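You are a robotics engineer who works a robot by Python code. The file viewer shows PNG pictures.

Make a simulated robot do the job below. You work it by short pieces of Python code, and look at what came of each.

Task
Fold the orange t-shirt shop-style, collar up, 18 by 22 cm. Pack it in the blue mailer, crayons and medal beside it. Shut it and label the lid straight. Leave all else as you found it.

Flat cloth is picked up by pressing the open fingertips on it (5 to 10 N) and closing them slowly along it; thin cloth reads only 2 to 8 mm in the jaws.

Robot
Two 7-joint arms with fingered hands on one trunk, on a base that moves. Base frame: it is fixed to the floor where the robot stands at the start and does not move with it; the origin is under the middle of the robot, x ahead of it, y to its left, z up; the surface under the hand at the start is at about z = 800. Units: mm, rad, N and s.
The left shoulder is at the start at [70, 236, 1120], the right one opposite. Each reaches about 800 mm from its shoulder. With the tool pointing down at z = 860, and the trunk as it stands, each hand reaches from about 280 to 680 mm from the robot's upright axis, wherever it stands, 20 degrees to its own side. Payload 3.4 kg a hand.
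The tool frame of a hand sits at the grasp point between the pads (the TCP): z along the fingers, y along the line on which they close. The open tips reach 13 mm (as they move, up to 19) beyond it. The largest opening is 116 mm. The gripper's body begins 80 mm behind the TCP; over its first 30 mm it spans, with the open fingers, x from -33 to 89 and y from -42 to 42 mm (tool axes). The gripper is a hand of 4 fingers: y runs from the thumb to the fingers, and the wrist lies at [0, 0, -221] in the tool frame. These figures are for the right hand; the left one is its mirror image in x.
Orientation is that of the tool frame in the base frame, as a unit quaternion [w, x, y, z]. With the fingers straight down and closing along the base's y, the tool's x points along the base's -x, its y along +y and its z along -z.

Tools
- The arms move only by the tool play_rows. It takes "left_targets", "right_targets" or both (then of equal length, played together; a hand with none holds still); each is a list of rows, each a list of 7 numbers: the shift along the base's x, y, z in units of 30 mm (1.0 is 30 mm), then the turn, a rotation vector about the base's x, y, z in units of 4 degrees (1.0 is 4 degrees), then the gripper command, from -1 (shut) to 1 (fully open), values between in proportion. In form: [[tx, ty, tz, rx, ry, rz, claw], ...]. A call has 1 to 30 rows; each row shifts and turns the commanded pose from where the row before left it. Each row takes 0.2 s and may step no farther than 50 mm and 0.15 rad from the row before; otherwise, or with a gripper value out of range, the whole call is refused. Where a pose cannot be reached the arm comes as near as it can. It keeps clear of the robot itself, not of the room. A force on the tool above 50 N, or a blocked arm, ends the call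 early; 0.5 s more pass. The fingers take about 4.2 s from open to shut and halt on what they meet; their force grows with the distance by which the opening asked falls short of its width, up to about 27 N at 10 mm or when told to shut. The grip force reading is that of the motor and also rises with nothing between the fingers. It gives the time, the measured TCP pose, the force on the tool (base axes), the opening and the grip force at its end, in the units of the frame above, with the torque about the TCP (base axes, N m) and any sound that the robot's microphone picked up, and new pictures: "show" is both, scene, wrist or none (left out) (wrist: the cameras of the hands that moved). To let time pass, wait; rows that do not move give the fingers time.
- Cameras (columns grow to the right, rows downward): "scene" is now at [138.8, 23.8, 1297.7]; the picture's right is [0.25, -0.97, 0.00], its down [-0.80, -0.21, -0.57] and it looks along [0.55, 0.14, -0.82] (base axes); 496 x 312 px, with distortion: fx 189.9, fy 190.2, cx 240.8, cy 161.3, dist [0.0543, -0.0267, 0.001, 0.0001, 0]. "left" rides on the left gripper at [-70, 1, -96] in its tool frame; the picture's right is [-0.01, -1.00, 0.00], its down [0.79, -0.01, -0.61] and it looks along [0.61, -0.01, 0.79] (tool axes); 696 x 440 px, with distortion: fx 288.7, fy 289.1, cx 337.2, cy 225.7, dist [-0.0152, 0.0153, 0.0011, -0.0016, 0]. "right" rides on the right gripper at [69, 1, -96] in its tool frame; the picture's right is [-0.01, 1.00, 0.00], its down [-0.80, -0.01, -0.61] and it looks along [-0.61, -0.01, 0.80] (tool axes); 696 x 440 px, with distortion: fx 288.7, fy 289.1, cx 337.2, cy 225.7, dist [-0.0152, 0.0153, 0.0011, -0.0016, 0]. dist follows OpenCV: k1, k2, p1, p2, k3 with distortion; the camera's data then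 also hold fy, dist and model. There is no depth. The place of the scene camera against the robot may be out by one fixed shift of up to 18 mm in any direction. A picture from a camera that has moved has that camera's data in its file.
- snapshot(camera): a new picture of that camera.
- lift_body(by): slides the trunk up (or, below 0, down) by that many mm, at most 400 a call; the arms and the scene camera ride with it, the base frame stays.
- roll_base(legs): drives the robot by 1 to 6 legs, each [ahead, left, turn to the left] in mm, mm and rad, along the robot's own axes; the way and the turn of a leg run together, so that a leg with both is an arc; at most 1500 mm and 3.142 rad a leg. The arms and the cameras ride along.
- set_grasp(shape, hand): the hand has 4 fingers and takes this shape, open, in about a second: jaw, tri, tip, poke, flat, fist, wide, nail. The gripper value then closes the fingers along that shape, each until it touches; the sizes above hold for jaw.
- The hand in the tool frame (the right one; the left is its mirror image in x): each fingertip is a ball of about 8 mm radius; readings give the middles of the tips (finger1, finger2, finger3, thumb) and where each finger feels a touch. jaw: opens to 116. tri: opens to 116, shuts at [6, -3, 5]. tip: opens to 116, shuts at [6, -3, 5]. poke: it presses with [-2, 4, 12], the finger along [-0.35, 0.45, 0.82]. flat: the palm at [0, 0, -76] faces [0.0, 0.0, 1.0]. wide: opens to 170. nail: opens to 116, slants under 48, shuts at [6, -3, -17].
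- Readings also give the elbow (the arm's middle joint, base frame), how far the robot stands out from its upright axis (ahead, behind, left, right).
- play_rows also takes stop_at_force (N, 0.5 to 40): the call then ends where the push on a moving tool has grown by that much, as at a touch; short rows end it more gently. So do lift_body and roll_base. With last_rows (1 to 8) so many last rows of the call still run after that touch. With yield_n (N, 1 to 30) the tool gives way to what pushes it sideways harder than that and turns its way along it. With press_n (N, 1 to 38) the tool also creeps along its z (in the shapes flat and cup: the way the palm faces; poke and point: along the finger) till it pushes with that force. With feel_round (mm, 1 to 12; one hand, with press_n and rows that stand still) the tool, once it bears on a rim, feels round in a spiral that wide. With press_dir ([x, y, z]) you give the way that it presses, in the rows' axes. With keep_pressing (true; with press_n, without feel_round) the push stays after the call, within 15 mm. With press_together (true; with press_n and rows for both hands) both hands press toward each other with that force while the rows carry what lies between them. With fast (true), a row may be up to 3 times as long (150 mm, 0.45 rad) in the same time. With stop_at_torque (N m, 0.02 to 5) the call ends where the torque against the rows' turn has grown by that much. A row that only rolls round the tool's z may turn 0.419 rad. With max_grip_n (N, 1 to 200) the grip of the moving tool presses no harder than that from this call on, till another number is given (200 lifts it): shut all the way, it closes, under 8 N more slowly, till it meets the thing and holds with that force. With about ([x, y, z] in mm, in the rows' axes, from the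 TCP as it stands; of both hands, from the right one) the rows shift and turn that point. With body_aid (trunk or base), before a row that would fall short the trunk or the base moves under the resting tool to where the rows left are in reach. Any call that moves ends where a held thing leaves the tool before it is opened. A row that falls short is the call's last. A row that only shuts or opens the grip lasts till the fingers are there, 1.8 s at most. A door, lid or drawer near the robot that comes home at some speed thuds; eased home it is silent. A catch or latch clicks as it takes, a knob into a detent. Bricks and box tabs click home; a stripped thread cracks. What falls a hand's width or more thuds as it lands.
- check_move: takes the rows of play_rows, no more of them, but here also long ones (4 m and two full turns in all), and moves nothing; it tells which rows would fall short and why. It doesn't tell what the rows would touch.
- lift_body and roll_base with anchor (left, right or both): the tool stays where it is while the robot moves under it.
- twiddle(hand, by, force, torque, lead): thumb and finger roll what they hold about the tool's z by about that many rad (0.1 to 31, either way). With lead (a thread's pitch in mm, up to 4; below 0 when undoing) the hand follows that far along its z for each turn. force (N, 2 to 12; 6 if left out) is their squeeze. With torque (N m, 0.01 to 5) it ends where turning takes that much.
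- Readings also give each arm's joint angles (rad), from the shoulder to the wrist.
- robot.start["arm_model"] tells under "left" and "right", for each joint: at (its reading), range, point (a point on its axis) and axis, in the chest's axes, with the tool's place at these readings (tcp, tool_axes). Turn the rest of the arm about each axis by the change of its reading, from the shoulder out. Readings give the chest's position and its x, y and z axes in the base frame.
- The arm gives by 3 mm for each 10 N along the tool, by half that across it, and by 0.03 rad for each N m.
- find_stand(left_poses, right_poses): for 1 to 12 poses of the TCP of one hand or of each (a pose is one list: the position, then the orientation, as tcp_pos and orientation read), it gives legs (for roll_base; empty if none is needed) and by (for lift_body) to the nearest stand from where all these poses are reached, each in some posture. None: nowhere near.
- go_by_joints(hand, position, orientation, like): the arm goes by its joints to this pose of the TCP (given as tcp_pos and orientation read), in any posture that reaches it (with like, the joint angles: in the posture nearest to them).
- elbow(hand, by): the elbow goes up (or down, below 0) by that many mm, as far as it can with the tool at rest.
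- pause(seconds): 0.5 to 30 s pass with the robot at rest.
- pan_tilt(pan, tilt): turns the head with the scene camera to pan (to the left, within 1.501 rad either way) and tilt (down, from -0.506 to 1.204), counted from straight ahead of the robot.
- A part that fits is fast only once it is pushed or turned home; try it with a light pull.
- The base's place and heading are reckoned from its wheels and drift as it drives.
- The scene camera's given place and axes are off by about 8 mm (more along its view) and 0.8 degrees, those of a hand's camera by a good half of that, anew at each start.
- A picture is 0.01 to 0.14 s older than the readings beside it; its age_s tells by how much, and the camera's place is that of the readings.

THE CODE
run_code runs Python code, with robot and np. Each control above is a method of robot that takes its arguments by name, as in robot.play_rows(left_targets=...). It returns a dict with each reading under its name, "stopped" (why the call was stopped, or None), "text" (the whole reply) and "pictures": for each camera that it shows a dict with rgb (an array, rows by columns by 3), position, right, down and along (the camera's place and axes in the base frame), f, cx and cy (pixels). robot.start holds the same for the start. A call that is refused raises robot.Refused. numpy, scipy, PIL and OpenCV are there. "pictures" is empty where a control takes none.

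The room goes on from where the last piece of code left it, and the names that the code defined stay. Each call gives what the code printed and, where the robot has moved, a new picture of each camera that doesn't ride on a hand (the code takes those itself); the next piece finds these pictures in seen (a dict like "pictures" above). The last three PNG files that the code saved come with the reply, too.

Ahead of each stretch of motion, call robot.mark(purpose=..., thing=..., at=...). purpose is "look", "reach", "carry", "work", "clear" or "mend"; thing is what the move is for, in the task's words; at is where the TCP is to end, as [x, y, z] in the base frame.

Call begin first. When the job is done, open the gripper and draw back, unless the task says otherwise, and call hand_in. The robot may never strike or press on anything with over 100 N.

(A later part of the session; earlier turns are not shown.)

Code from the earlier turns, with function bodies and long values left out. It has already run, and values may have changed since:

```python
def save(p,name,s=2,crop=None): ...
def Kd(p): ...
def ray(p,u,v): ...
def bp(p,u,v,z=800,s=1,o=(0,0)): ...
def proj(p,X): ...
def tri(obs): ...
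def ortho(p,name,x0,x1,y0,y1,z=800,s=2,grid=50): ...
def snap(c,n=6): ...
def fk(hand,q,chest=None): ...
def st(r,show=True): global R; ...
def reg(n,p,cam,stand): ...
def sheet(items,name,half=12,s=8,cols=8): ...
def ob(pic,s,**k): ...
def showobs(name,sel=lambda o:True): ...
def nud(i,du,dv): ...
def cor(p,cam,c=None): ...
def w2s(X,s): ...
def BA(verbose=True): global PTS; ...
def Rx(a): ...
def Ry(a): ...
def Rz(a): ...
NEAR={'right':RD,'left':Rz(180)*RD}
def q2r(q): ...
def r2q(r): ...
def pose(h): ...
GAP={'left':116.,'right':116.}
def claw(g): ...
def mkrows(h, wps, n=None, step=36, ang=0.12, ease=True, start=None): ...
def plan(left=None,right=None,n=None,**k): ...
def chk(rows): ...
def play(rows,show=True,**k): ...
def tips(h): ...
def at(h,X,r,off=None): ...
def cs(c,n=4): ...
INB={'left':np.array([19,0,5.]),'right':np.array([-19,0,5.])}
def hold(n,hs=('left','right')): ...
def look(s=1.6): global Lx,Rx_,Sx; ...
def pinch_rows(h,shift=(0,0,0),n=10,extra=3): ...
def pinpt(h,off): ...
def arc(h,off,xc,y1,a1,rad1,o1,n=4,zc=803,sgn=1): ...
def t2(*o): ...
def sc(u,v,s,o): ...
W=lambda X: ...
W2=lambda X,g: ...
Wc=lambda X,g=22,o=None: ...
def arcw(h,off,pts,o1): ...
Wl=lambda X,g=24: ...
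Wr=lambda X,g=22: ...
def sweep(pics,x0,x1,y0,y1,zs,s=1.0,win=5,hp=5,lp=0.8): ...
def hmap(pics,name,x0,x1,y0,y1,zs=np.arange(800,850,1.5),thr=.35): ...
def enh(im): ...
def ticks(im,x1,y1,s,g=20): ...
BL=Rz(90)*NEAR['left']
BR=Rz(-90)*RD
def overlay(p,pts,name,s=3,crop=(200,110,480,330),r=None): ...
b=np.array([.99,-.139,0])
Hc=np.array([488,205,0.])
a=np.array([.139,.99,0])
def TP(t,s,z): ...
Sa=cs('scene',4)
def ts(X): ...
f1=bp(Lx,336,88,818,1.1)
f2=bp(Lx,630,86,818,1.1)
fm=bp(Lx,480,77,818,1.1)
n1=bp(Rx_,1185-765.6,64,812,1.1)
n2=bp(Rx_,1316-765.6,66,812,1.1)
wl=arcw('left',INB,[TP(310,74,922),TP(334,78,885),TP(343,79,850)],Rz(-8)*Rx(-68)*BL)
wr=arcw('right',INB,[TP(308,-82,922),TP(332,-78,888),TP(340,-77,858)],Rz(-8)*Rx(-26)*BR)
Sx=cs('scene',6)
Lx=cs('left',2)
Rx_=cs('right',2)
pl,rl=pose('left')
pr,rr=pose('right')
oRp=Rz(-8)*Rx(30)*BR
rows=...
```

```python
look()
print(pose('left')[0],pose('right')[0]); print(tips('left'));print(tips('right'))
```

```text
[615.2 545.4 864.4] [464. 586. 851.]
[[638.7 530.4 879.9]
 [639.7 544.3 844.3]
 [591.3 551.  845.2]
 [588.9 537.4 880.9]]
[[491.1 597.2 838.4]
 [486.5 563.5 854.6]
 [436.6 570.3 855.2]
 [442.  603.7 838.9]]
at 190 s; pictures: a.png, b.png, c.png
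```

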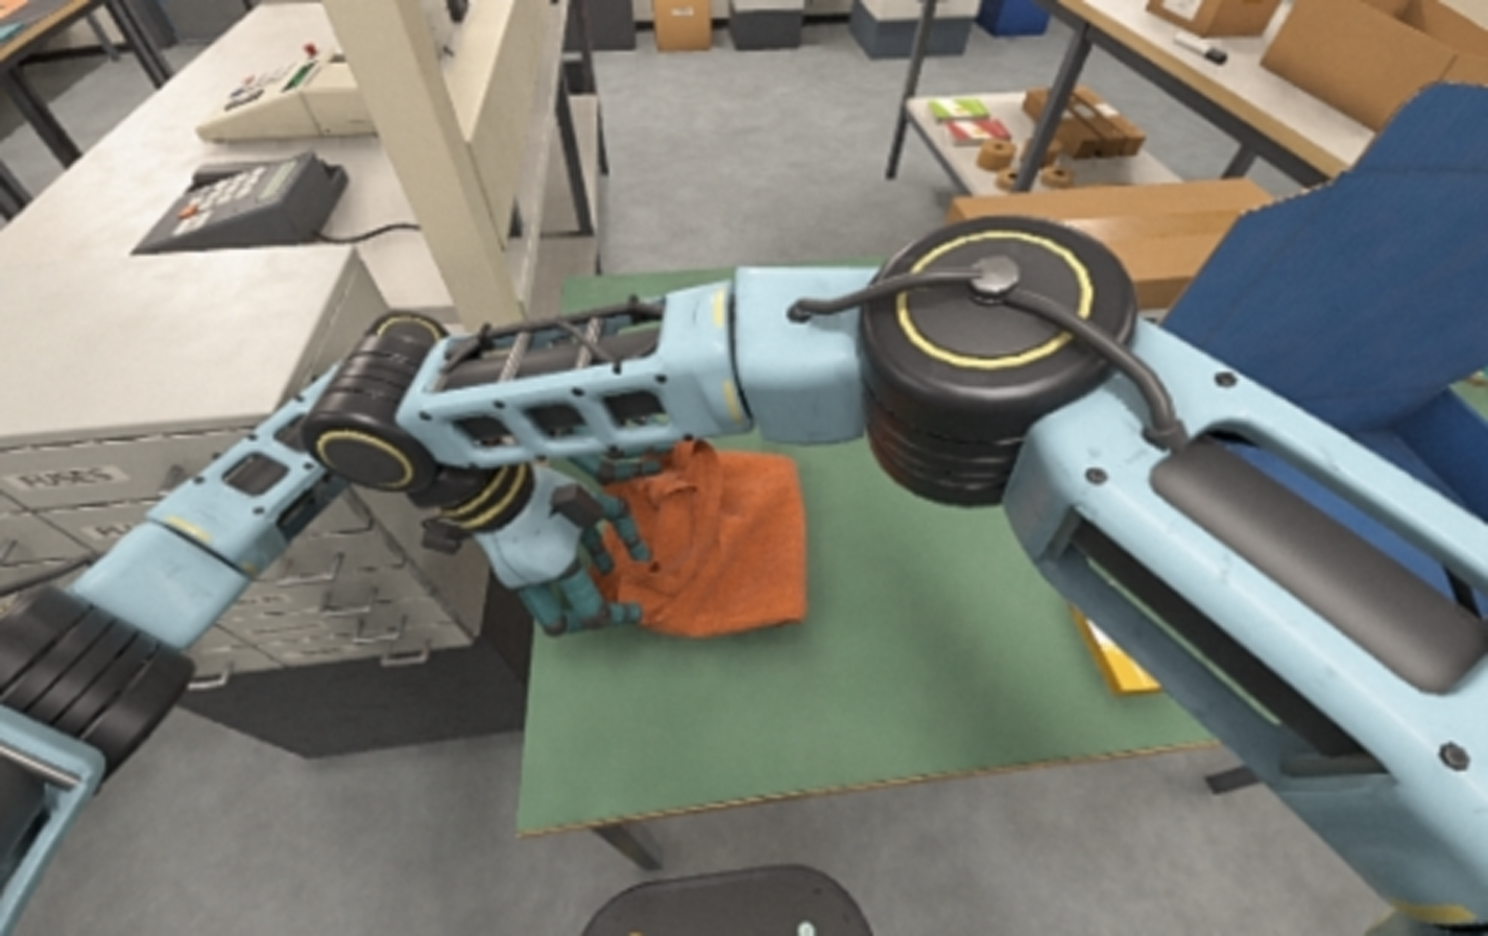

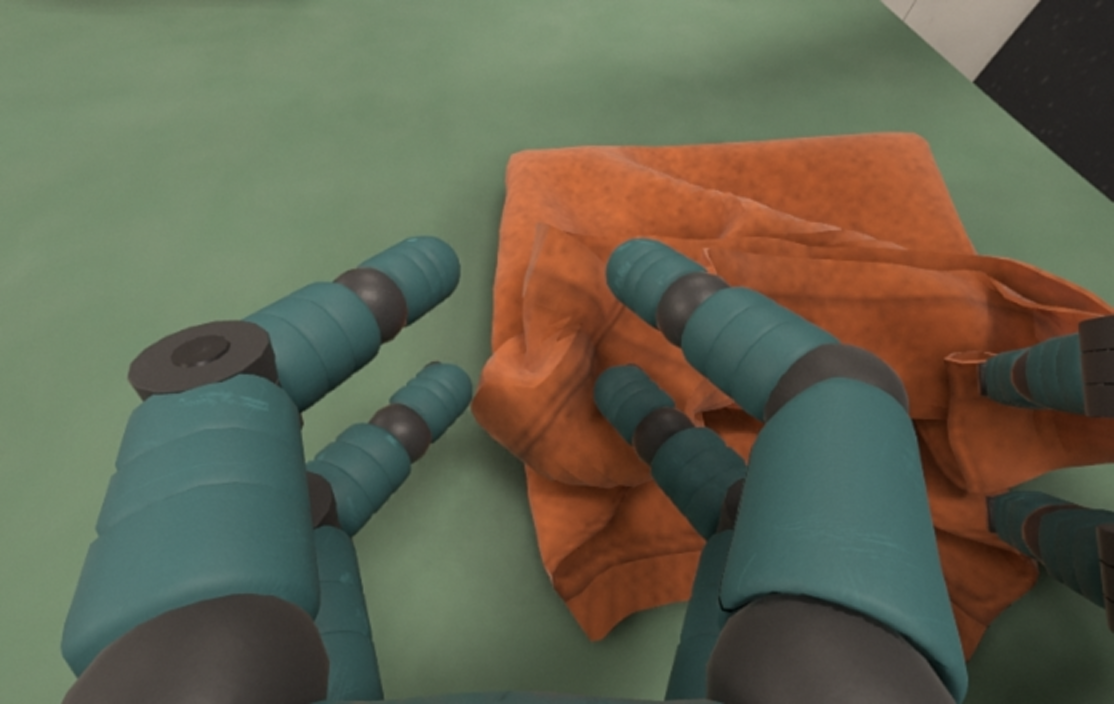

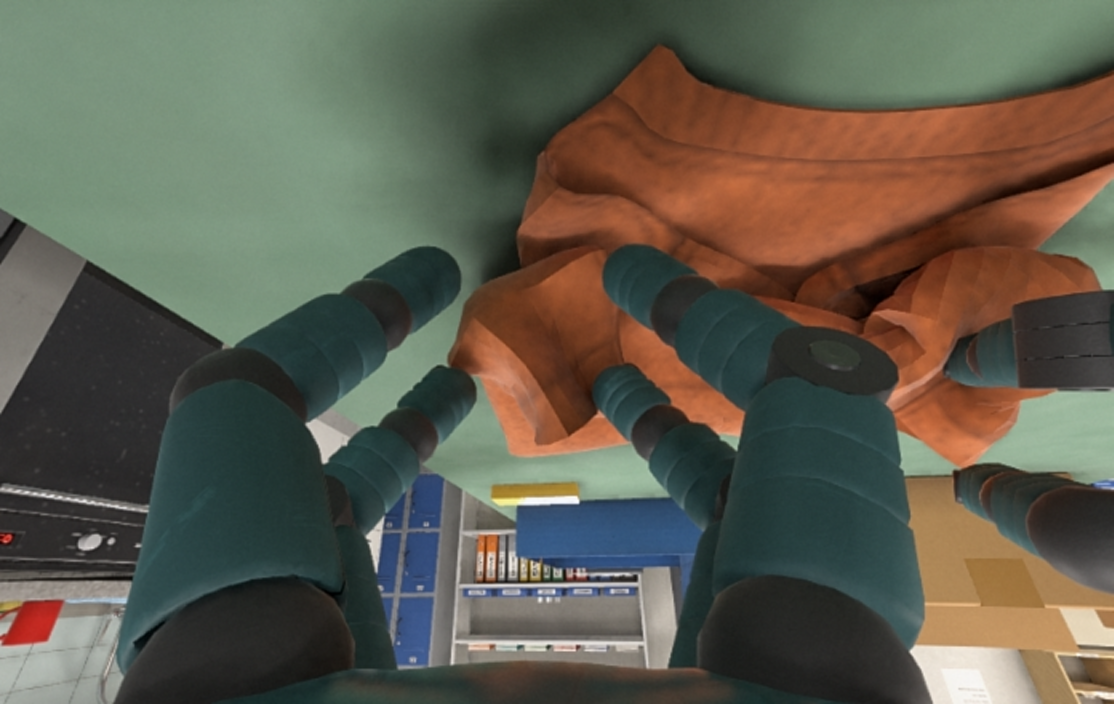

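```python
robot.mark(purpose='reach',thing='orange t-shirt',at=[float(v) for v in TP(170,-5,930)])
r=play(rows)
look()
```

```text
t 194.0 stopped None base [78.7, 520.1, 0.001] chest [80.5, 519.4, 1121.2]
  left [541.6, 550.6, 930.8] [0.199, 0.72, 0.624, -0.23] F [0.8, -0.5, -1.7] gap 42.8 gf 0.0 q [1.23, 0.68, -1.17, 1.73, 1.74, -1.32, 0.82] el [366.0, 908.0, 1054.0]
  right [507.2, 374.2, 930.5] [-0.167, 0.73, 0.633, 0.197] F [-0.8, -1.1, 0.7] gap 96.8 gf 0.1 q [1.5, 1.18, -1.49, 2.09, 1.82, -1.15, 1.0] el [280.0, 42.0, 1115.0]
  > left joints allow a turn about the tool's z of: [3.84, -2.269]
  > right joints allow a turn about the tool's z of: [1.92, -4.014]
  > the left forearm leant on something, up to 28 N
at 194 s; pictures: scene, a.png, b.png, c.png
```

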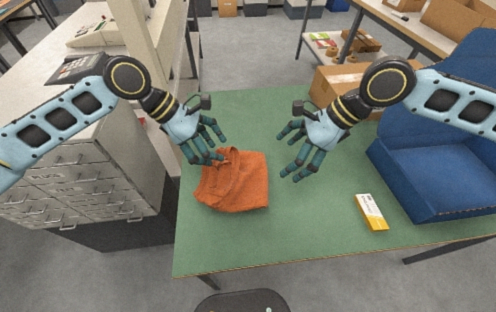

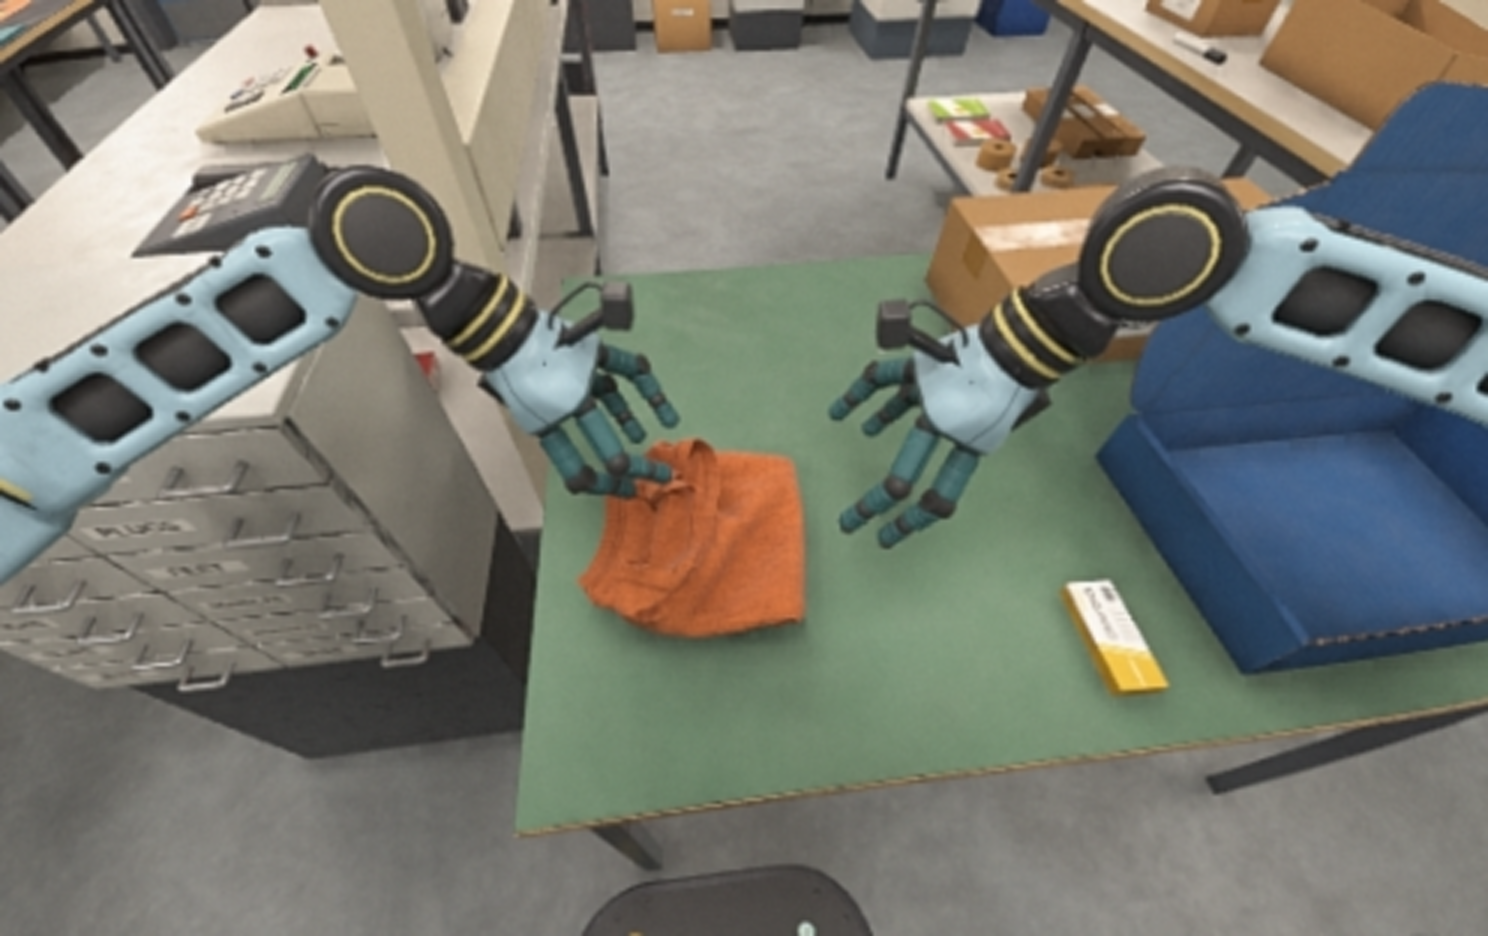

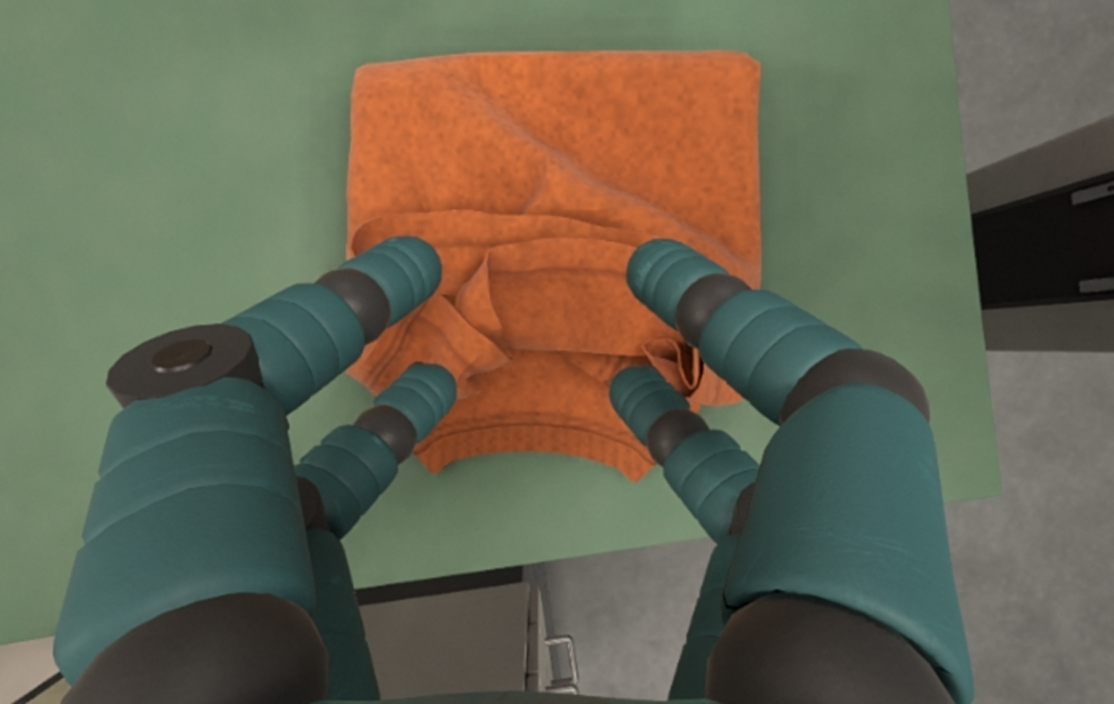

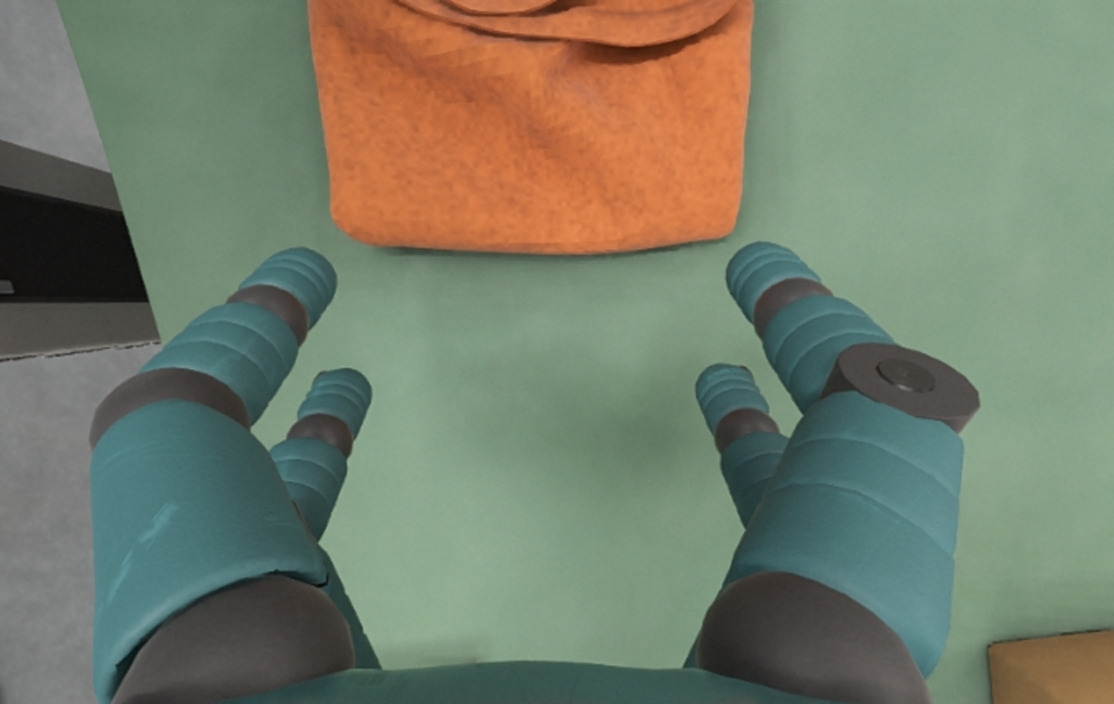

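```python
for uv in [(305,757),(525,730),(470,640),(130,690)]:
    print(uv,bp(Sx,*uv,z=0,s=3),bp(Sx,*uv,z=100,s=3))
for z in (900,950,1000,1050):
    print(z,[bp(Sx,*uv,z=z,s=3).tolist() for uv in [(290,420),(0,440),(358,250),(455,330),(520,320),(322,0),(410,0)]])
save(Sx,'a.png',5,crop=(0,0,220,270))
H,Q=hmap([Lx,Sx,Rx_],'b.png',400,660,390,660,zs=np.arange(800,875,1.5))
save(Lx,'c.png',4,crop=(200,20,500,320))
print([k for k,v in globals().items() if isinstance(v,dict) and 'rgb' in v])
```

```text
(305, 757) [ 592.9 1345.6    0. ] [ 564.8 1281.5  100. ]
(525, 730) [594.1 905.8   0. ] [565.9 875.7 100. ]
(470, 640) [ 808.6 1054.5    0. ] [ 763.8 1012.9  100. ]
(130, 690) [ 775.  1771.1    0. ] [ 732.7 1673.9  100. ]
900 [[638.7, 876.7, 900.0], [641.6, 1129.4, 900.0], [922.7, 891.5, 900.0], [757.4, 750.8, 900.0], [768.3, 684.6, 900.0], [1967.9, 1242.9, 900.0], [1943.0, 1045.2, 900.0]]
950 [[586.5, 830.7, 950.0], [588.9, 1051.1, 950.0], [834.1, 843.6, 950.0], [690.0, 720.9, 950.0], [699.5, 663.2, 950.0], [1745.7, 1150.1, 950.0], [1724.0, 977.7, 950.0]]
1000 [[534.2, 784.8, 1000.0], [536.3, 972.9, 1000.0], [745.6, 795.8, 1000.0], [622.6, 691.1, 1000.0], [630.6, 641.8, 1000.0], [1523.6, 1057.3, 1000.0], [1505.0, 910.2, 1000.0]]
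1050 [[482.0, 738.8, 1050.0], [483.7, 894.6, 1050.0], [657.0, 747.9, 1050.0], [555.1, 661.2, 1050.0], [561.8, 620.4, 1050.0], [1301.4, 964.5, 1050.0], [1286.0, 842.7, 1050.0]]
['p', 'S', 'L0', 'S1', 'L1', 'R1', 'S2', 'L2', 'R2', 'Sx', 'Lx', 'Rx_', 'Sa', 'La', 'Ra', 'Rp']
at 194 s; pictures: a.png, b.png, c.png
```

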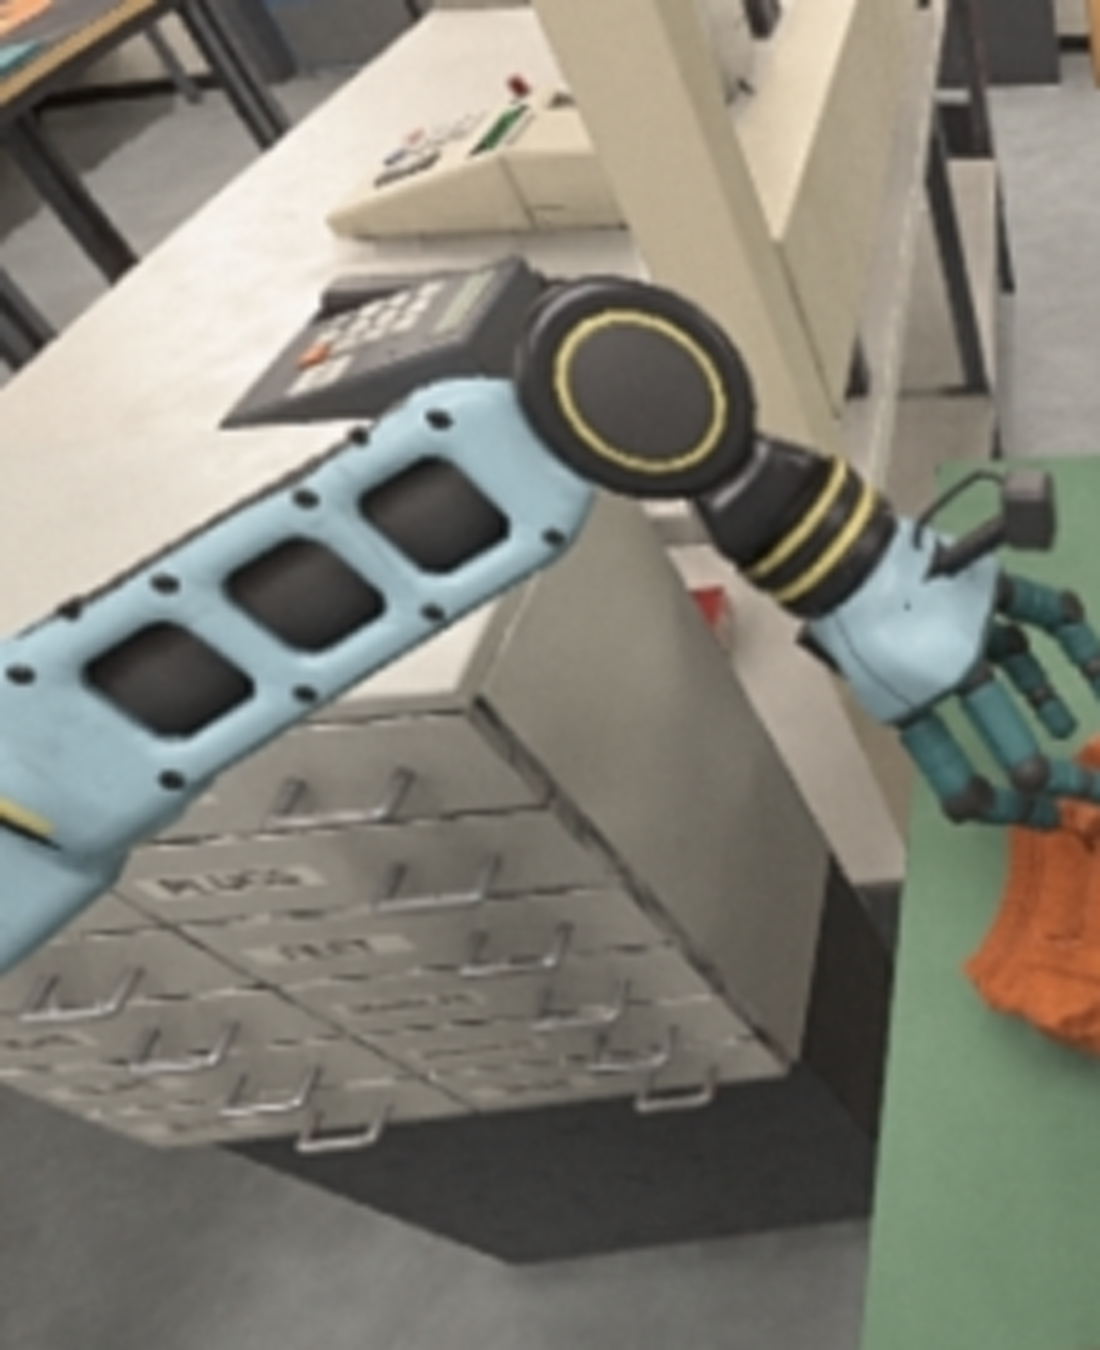

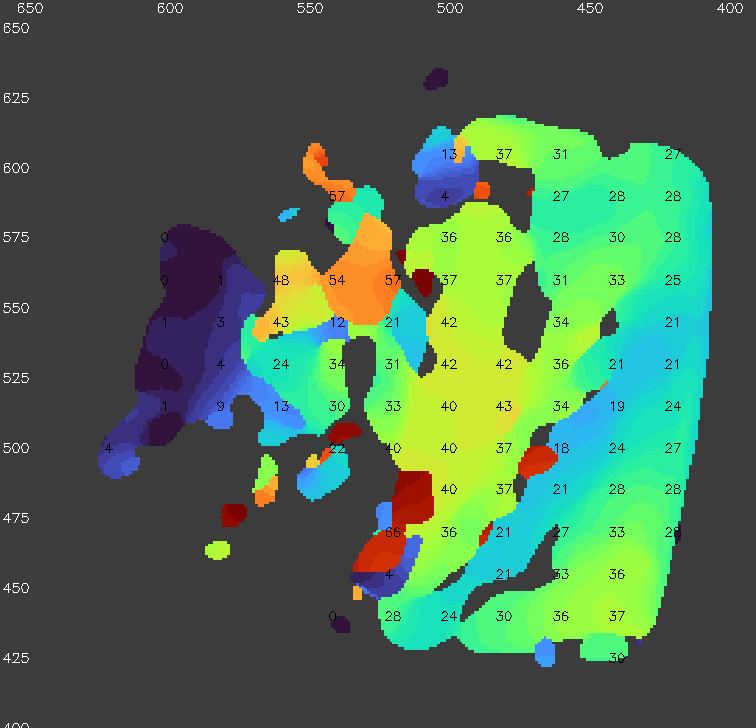

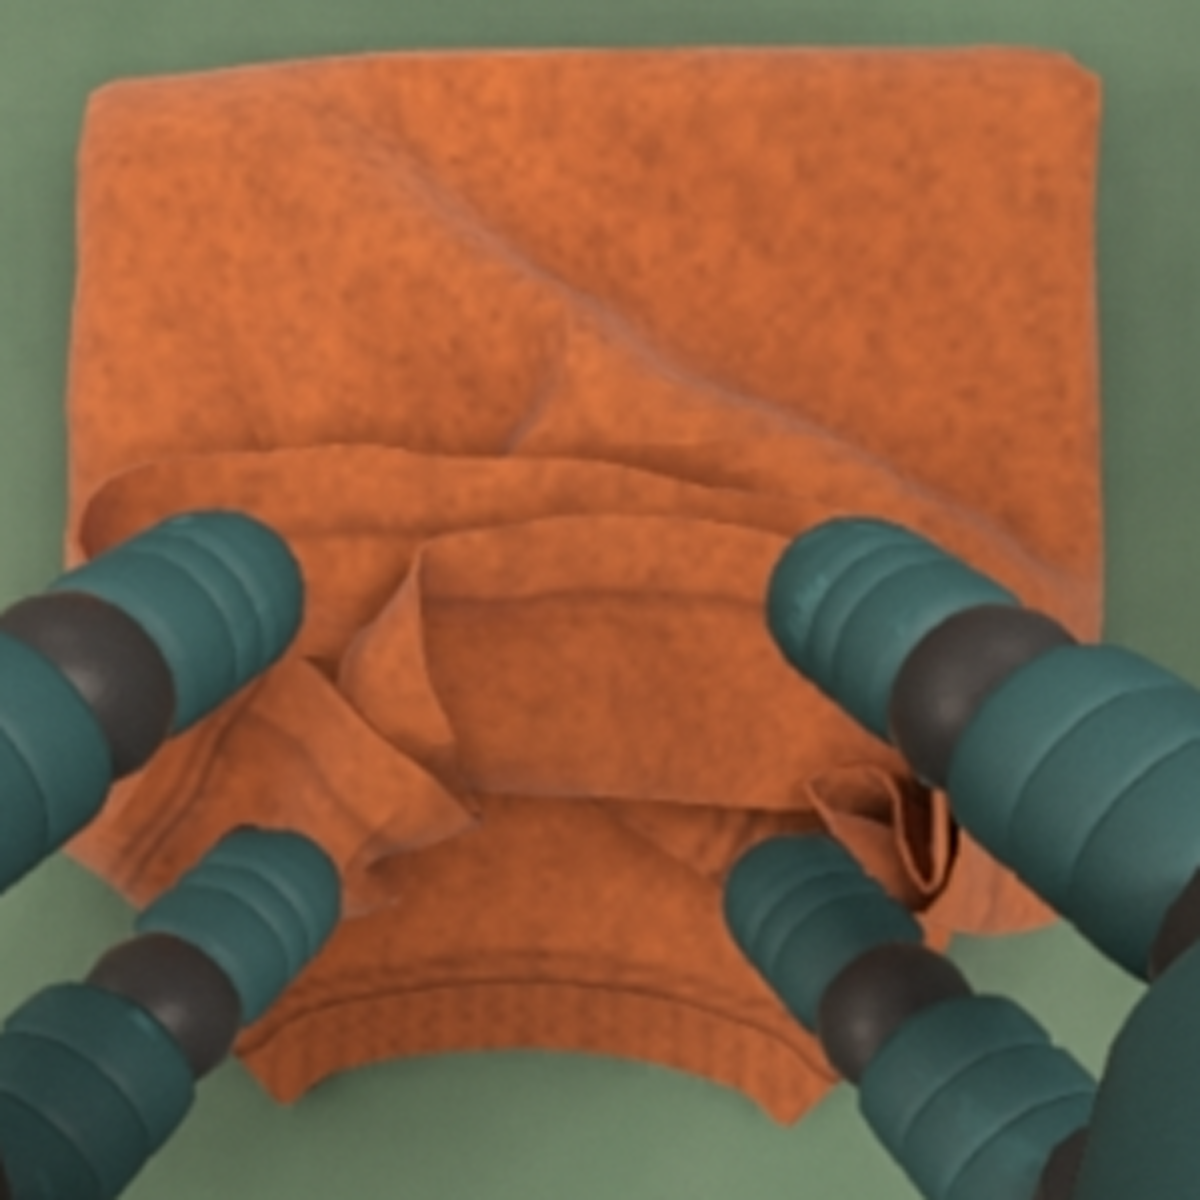

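```python
print([ (j['range']) for j in robot.start['arm_model']['left']['joints']] if 'joints' in robot.start['arm_model']['left'] else robot.start['arm_model']['left'])
Rx_=cs('right',6);Lx=cs('left',6)
save(Rx_,'a.png',4.5,crop=(180,0,490,170))
for nm in ('S','S1','S2','Sa'): print(nm,np.round(globals()[nm]['position']),np.round(globals()[nm]['along'],2))
save(Sa,'b.png',3)
save(Sx,'c.png',11,crop=(185,135,280,220))
```

```text
{'at': [1.73241, 1.42873, -1.55718, 1.99823, 1.66278, -1.72177, 2.1485], 'range': [[-1.15192, 2.96706], [-0.40143, 2.56563], [-2.56563, 2.56563], [0.03491, 2.51327], [-2.86234, 2.86234], [-2.00713, 2.00713], [-3.00197, 3.00197]], 'point': [[67.1, 167.9, 0.5], [67.1, 234.8, 0.5], [78.5, 316.0, 2.5], [133.2, 501.4, 12.2], [228.9, 473.2, 29.4], [399.9, 361.8, 60.2], [400.0, 362.1, 5.2]], 'axis': [[0.0, -1.0, -0.0012], [-0.1635, -0.0012, 0.9865], [-0.1397, -0.9899, -0.0243], [0.1767, -0.0008, -0.9843], [-0.8287, 0.5395, -0.1492], [-0.5451, -0.8384, -0.0039], [-0.0012, -0.0038, 1.0]], 'slides': [False, False, False, False, False, False, False], 'tcp': [400.2, 362.7, -161.2], 'tool_axes': [[-1.0, -0.0013, -0.0012], [-0.0013, 1.0, 0.0038], [0.0012, 0.0038, -1.0]]}
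S [ 139.   24. 1298.] [ 0.55  0.14 -0.82]
S1 [ 194.  336. 1301.] [ 0.6  -0.07 -0.8 ]
S2 [ 194.  334. 1302.] [ 0.6  -0.07 -0.8 ]
Sa [ 231.  365. 1291.] [ 0.6  -0.06 -0.8 ]
at 194 s; pictures: a.png, b.png, c.png
```

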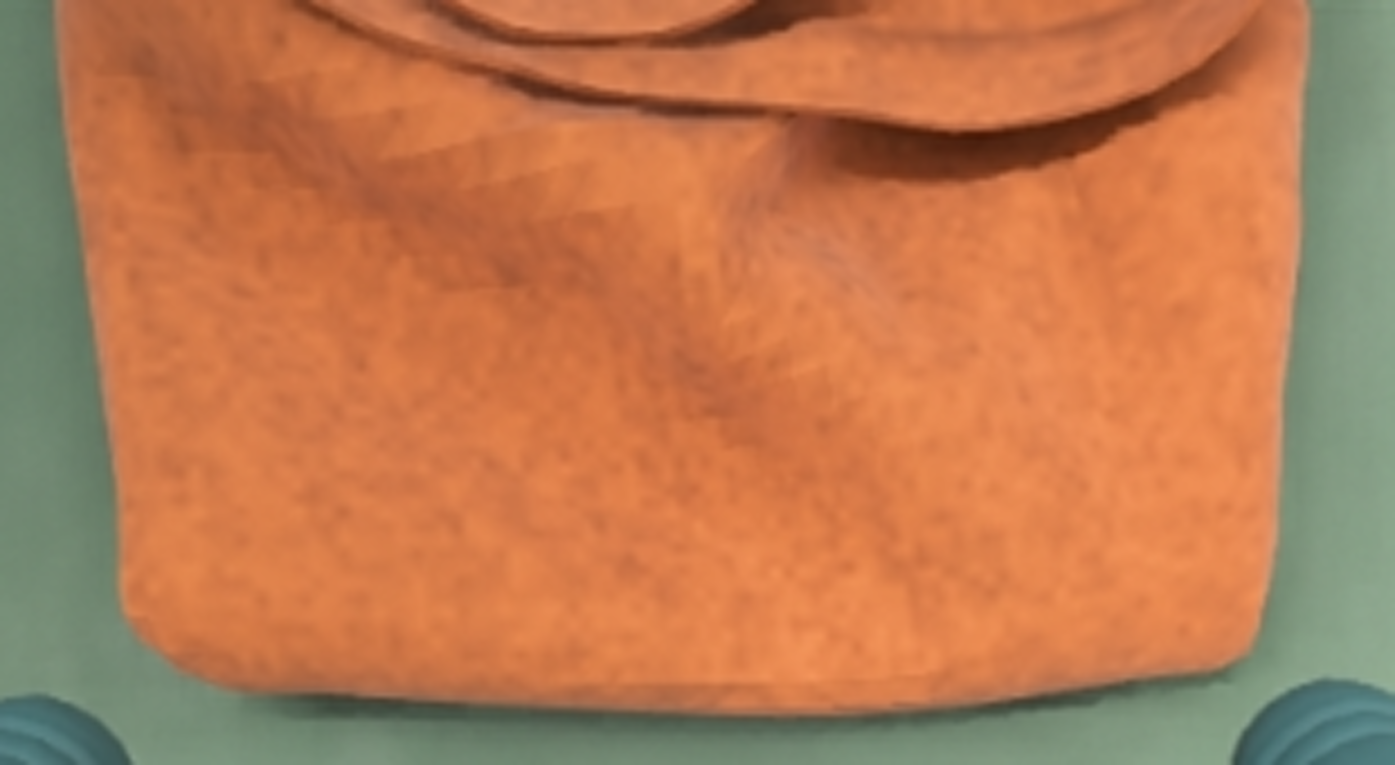

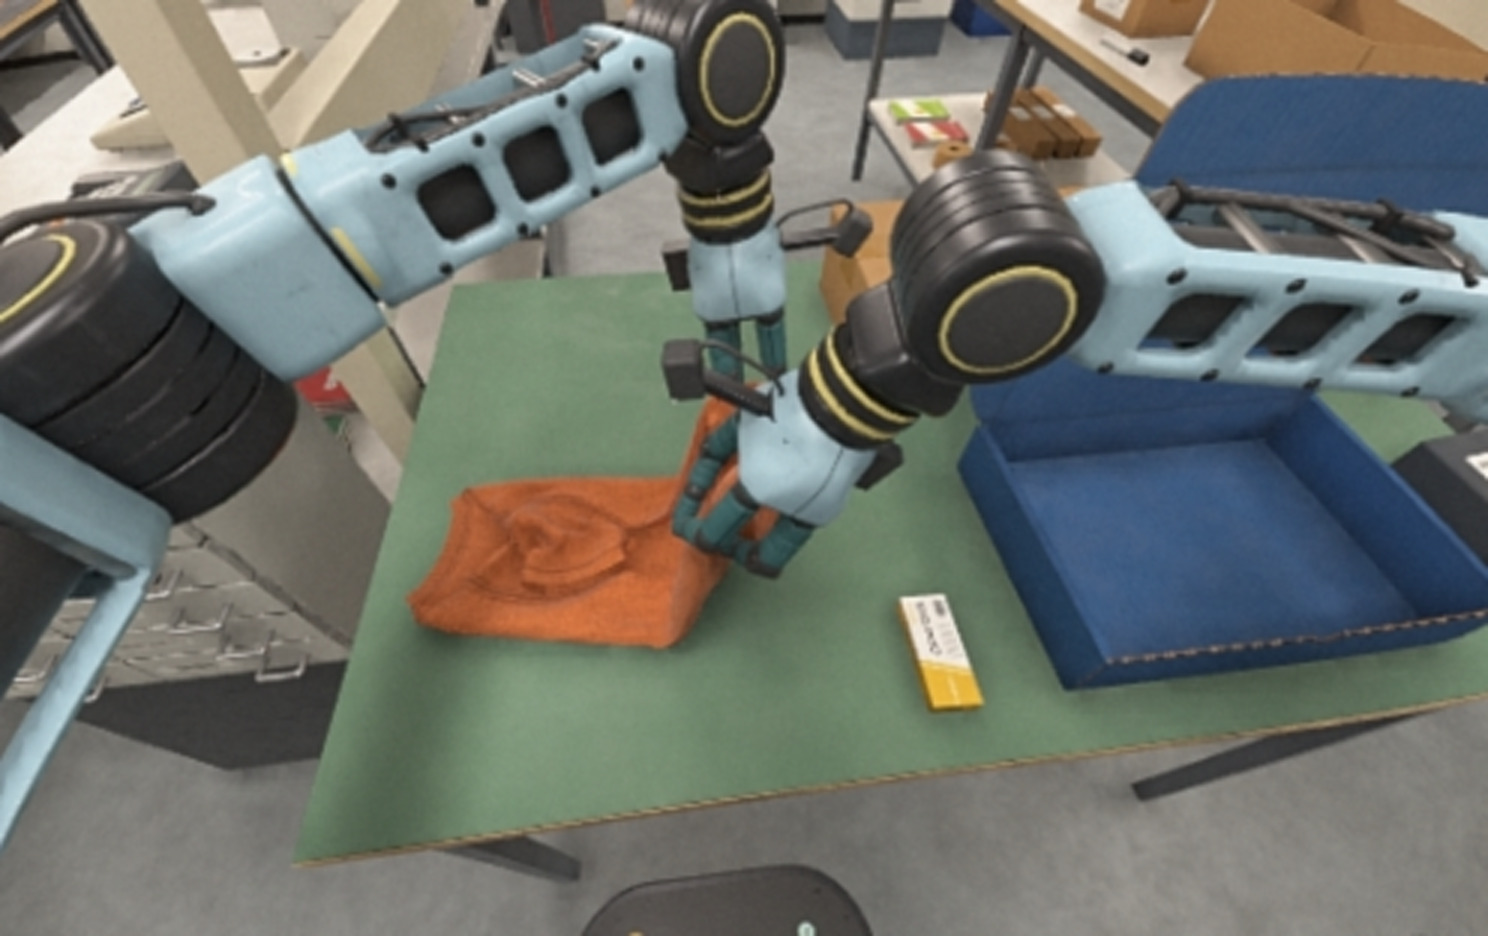

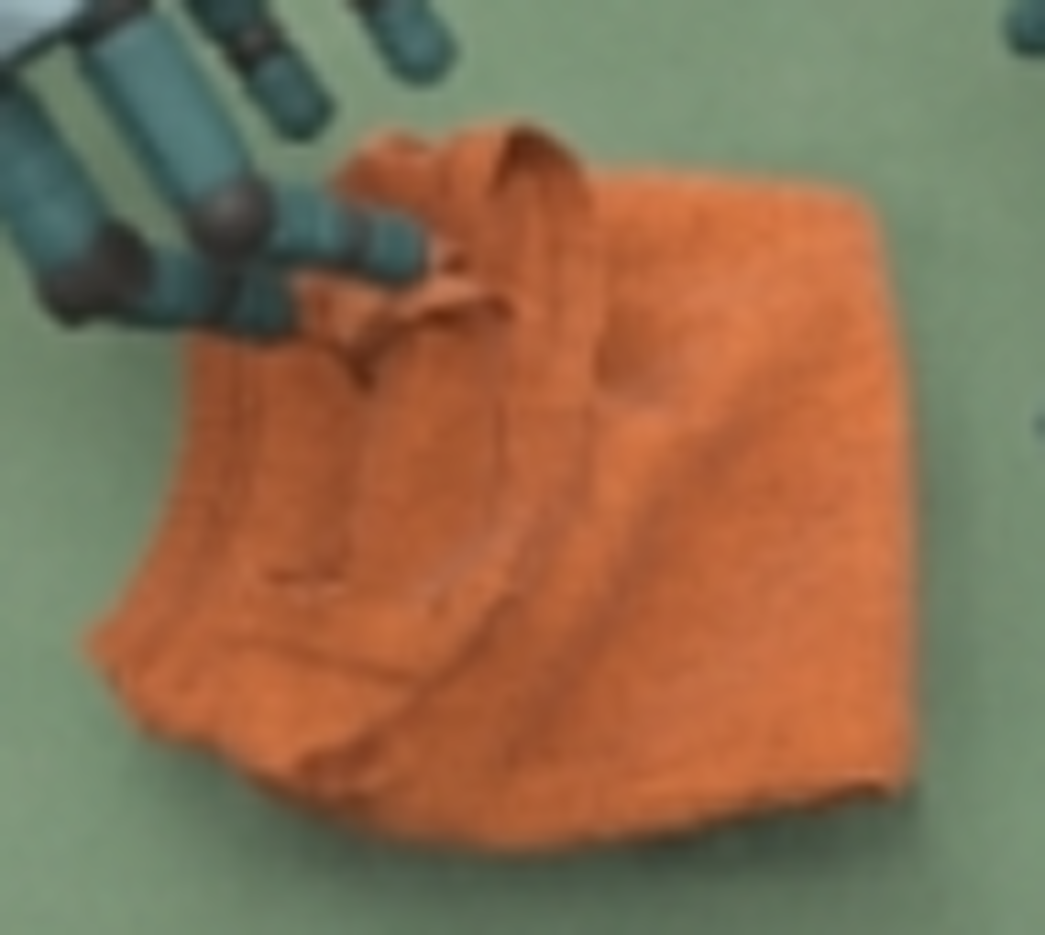

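```python
eL=[sc(u,v,4,(200,20)) for u,v in [(100,488),(160,465),(250,455),(350,445),(430,452),(510,457),(620,463),(740,490),(830,505),(900,540)]]
eR=[sc(u,v,4.5,(180,0)) for u,v in [(1250,15),(1200,60),(1100,112),(980,132),(860,120),(790,113),(650,101),(520,78),(400,45),(310,0)]]
eLd=np.array([np.array(eL[i])*(1-f)+np.array(eL[i+1])*f for i in range(len(eL)-1) for f in np.linspace(0,1,20)])
for q in eR:
    best=min([(sum(tri([(Rx_,*q),(Lx,*l)])[1]),tuple(tri([(Rx_,*q),(Lx,*l)])[0])) for l in eLd])
    print(best[0],np.array(best[1]),np.round(ts(best[1]),1))
print('plinth',tri([(Sa,228,768,3),(Sx,305,757,3)]),'phone',tri([(Sa,92,138,3),(Sx,198,133,3)]), 'cab low corner', tri([(Sa,350,655,3),(Sx,478,642,3)]))
print('U-turn', tri([(Lx,*sc(640,800,4,(200,20))),(Sx,*sc(355,470,11,(185,135)))]))
print('tip1', tri([(Lx,*sc(420,548,4,(200,20))),(Sx,*sc(508,305,11,(185,135)))]))
print('tip2', tri([(Lx,*sc(812,783,4,(200,20))),(Sx,*sc(275,578,11,(185,135)))]))
```

```text
0.0 [607.1 491.7 847.4] [300.4  78.1 847.4]
0.0 [601.  488.8 843.7] [296.7  72.4 843.7]
0.2 [587.8 487.  837.7] [293.1  59.6 837.7]
0.2 [569.3 487.3 837.1] [290.8  41.2 837.1]
0.2 [551.1 491.3 838.5] [292.2  22.7 838.5]
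0.2 [540.7 493.5 839.3] [292.9  12.1 839.3]
0.2 [520.  497.7 840.7] [294.2  -9.  840.7]
0.0 [501.5 504.3 840.1] [298.2 -28.2 840.1]
0.2 [485.  510.  842.7] [301.5 -45.4 842.7]
0.2 [473.4 517.6 843.3] [307.4 -57.9 843.3]
plinth (array([ 605.5, 1375. ,  -45.8]), [0.3, 0.3]) phone (array([1280.3, 1221.3,  902.4]), [2.1, 2.1]) cab low corner (array([542.9, 799.8, 587.6]), [1.4, 1.4])
U-turn (array([523.5, 557. , 833. ]), [0.7, 0.7])
tip1 (array([555.5, 512.5, 856.2]), [1.2, 1.2])
tip2 (array([491.4, 567.3, 838.9]), [8.8, 8.8])
at 194 s; pictures: none, as the robot has not moved
```

```python
oF=Rz(-8)*Rx(42)*BR
def lowR(t,s,z,o=None): 
    o=o or oF
    return at('right',TP(t,s,z),o,INB['right'])
oLw=Rz(-8)*Ry(-20)*NEAR['left']
rows=plan(left=[((470,600,960),Rz(-50)*Rx(-20)*BL,44),((410,630,955),oLw,44)],
          right=[(lowR(235,35,880),oF,45),(lowR(268,45,843),oF,22),(lowR(281,45,832),oF,20)],n=15)
chk(rows)
robot.mark(purpose='reach',thing='hem of the orange t-shirt',at=[float(v) for v in lowR(281,45,832)])
r=play(rows)
print([np.round(ts(x),1).tolist() for x in tips('right')])
look()
```

```text
check 15 rows: left hand would fall short: row 15 (row 15: joint 4 at its end (1 is at the shoulder); short by 4.0 mm and 0.07 rad; the last pose is in reach with the trunk moved by -50.0 mm; with body_aid the robot looks for a place from which the rows are in reach)
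left fingertips at the last pose, as now bent (base frame): [[390.0, 604.0, 943.0], [425.0, 599.0, 956.0], [434.0, 657.0, 956.0], [398.0, 663.0, 943.0]]
right fingertips at the last pose, as now bent (base frame): [[631.0, 497.0, 857.0], [626.0, 469.0, 832.0], [516.0, 485.0, 832.0], [520.0, 513.0, 857.0]]
t 197.7 stopped None base [78.7, 520.1, 0.001] chest [80.3, 519.7, 1121.1]
  left [414.1, 629.6, 956.1] [0.017, 0.987, -0.045, 0.153] F [0.3, 0.0, -1.0] gap 43.0 gf 0.0 q [1.44, 0.82, -1.25, 2.51, 1.38, -1.75, -0.03] el [352.0, 938.0, 1103.0]
  right [572.4, 488.0, 847.8] [-0.234, 0.705, 0.613, 0.269] F [-1.9, -0.9, 0.4] gap 20.0 gf 0.0 q [1.31, 0.78, -1.57, 1.73, 1.79, -0.79, 0.9] el [356.0, 112.0, 1066.0]
  > left hand out of reach, approached as far as the arm can: row 15 (row 15: joint 4 at its end (1 is at the shoulder); short by 4.0 mm and 0.07 rad)
  > left joints allow a turn about the tool's z of: [2.967, -2.967]
  > right joints allow a turn about the tool's z of: [2.618, -3.84]
[[307.6, 61.6, 857.8], [280.7, 61.7, 832.3], [280.6, 27.8, 832.4], [309.2, 26.5, 856.6]]
at 198 s; pictures: scene, a.png, b.png, c.png
```

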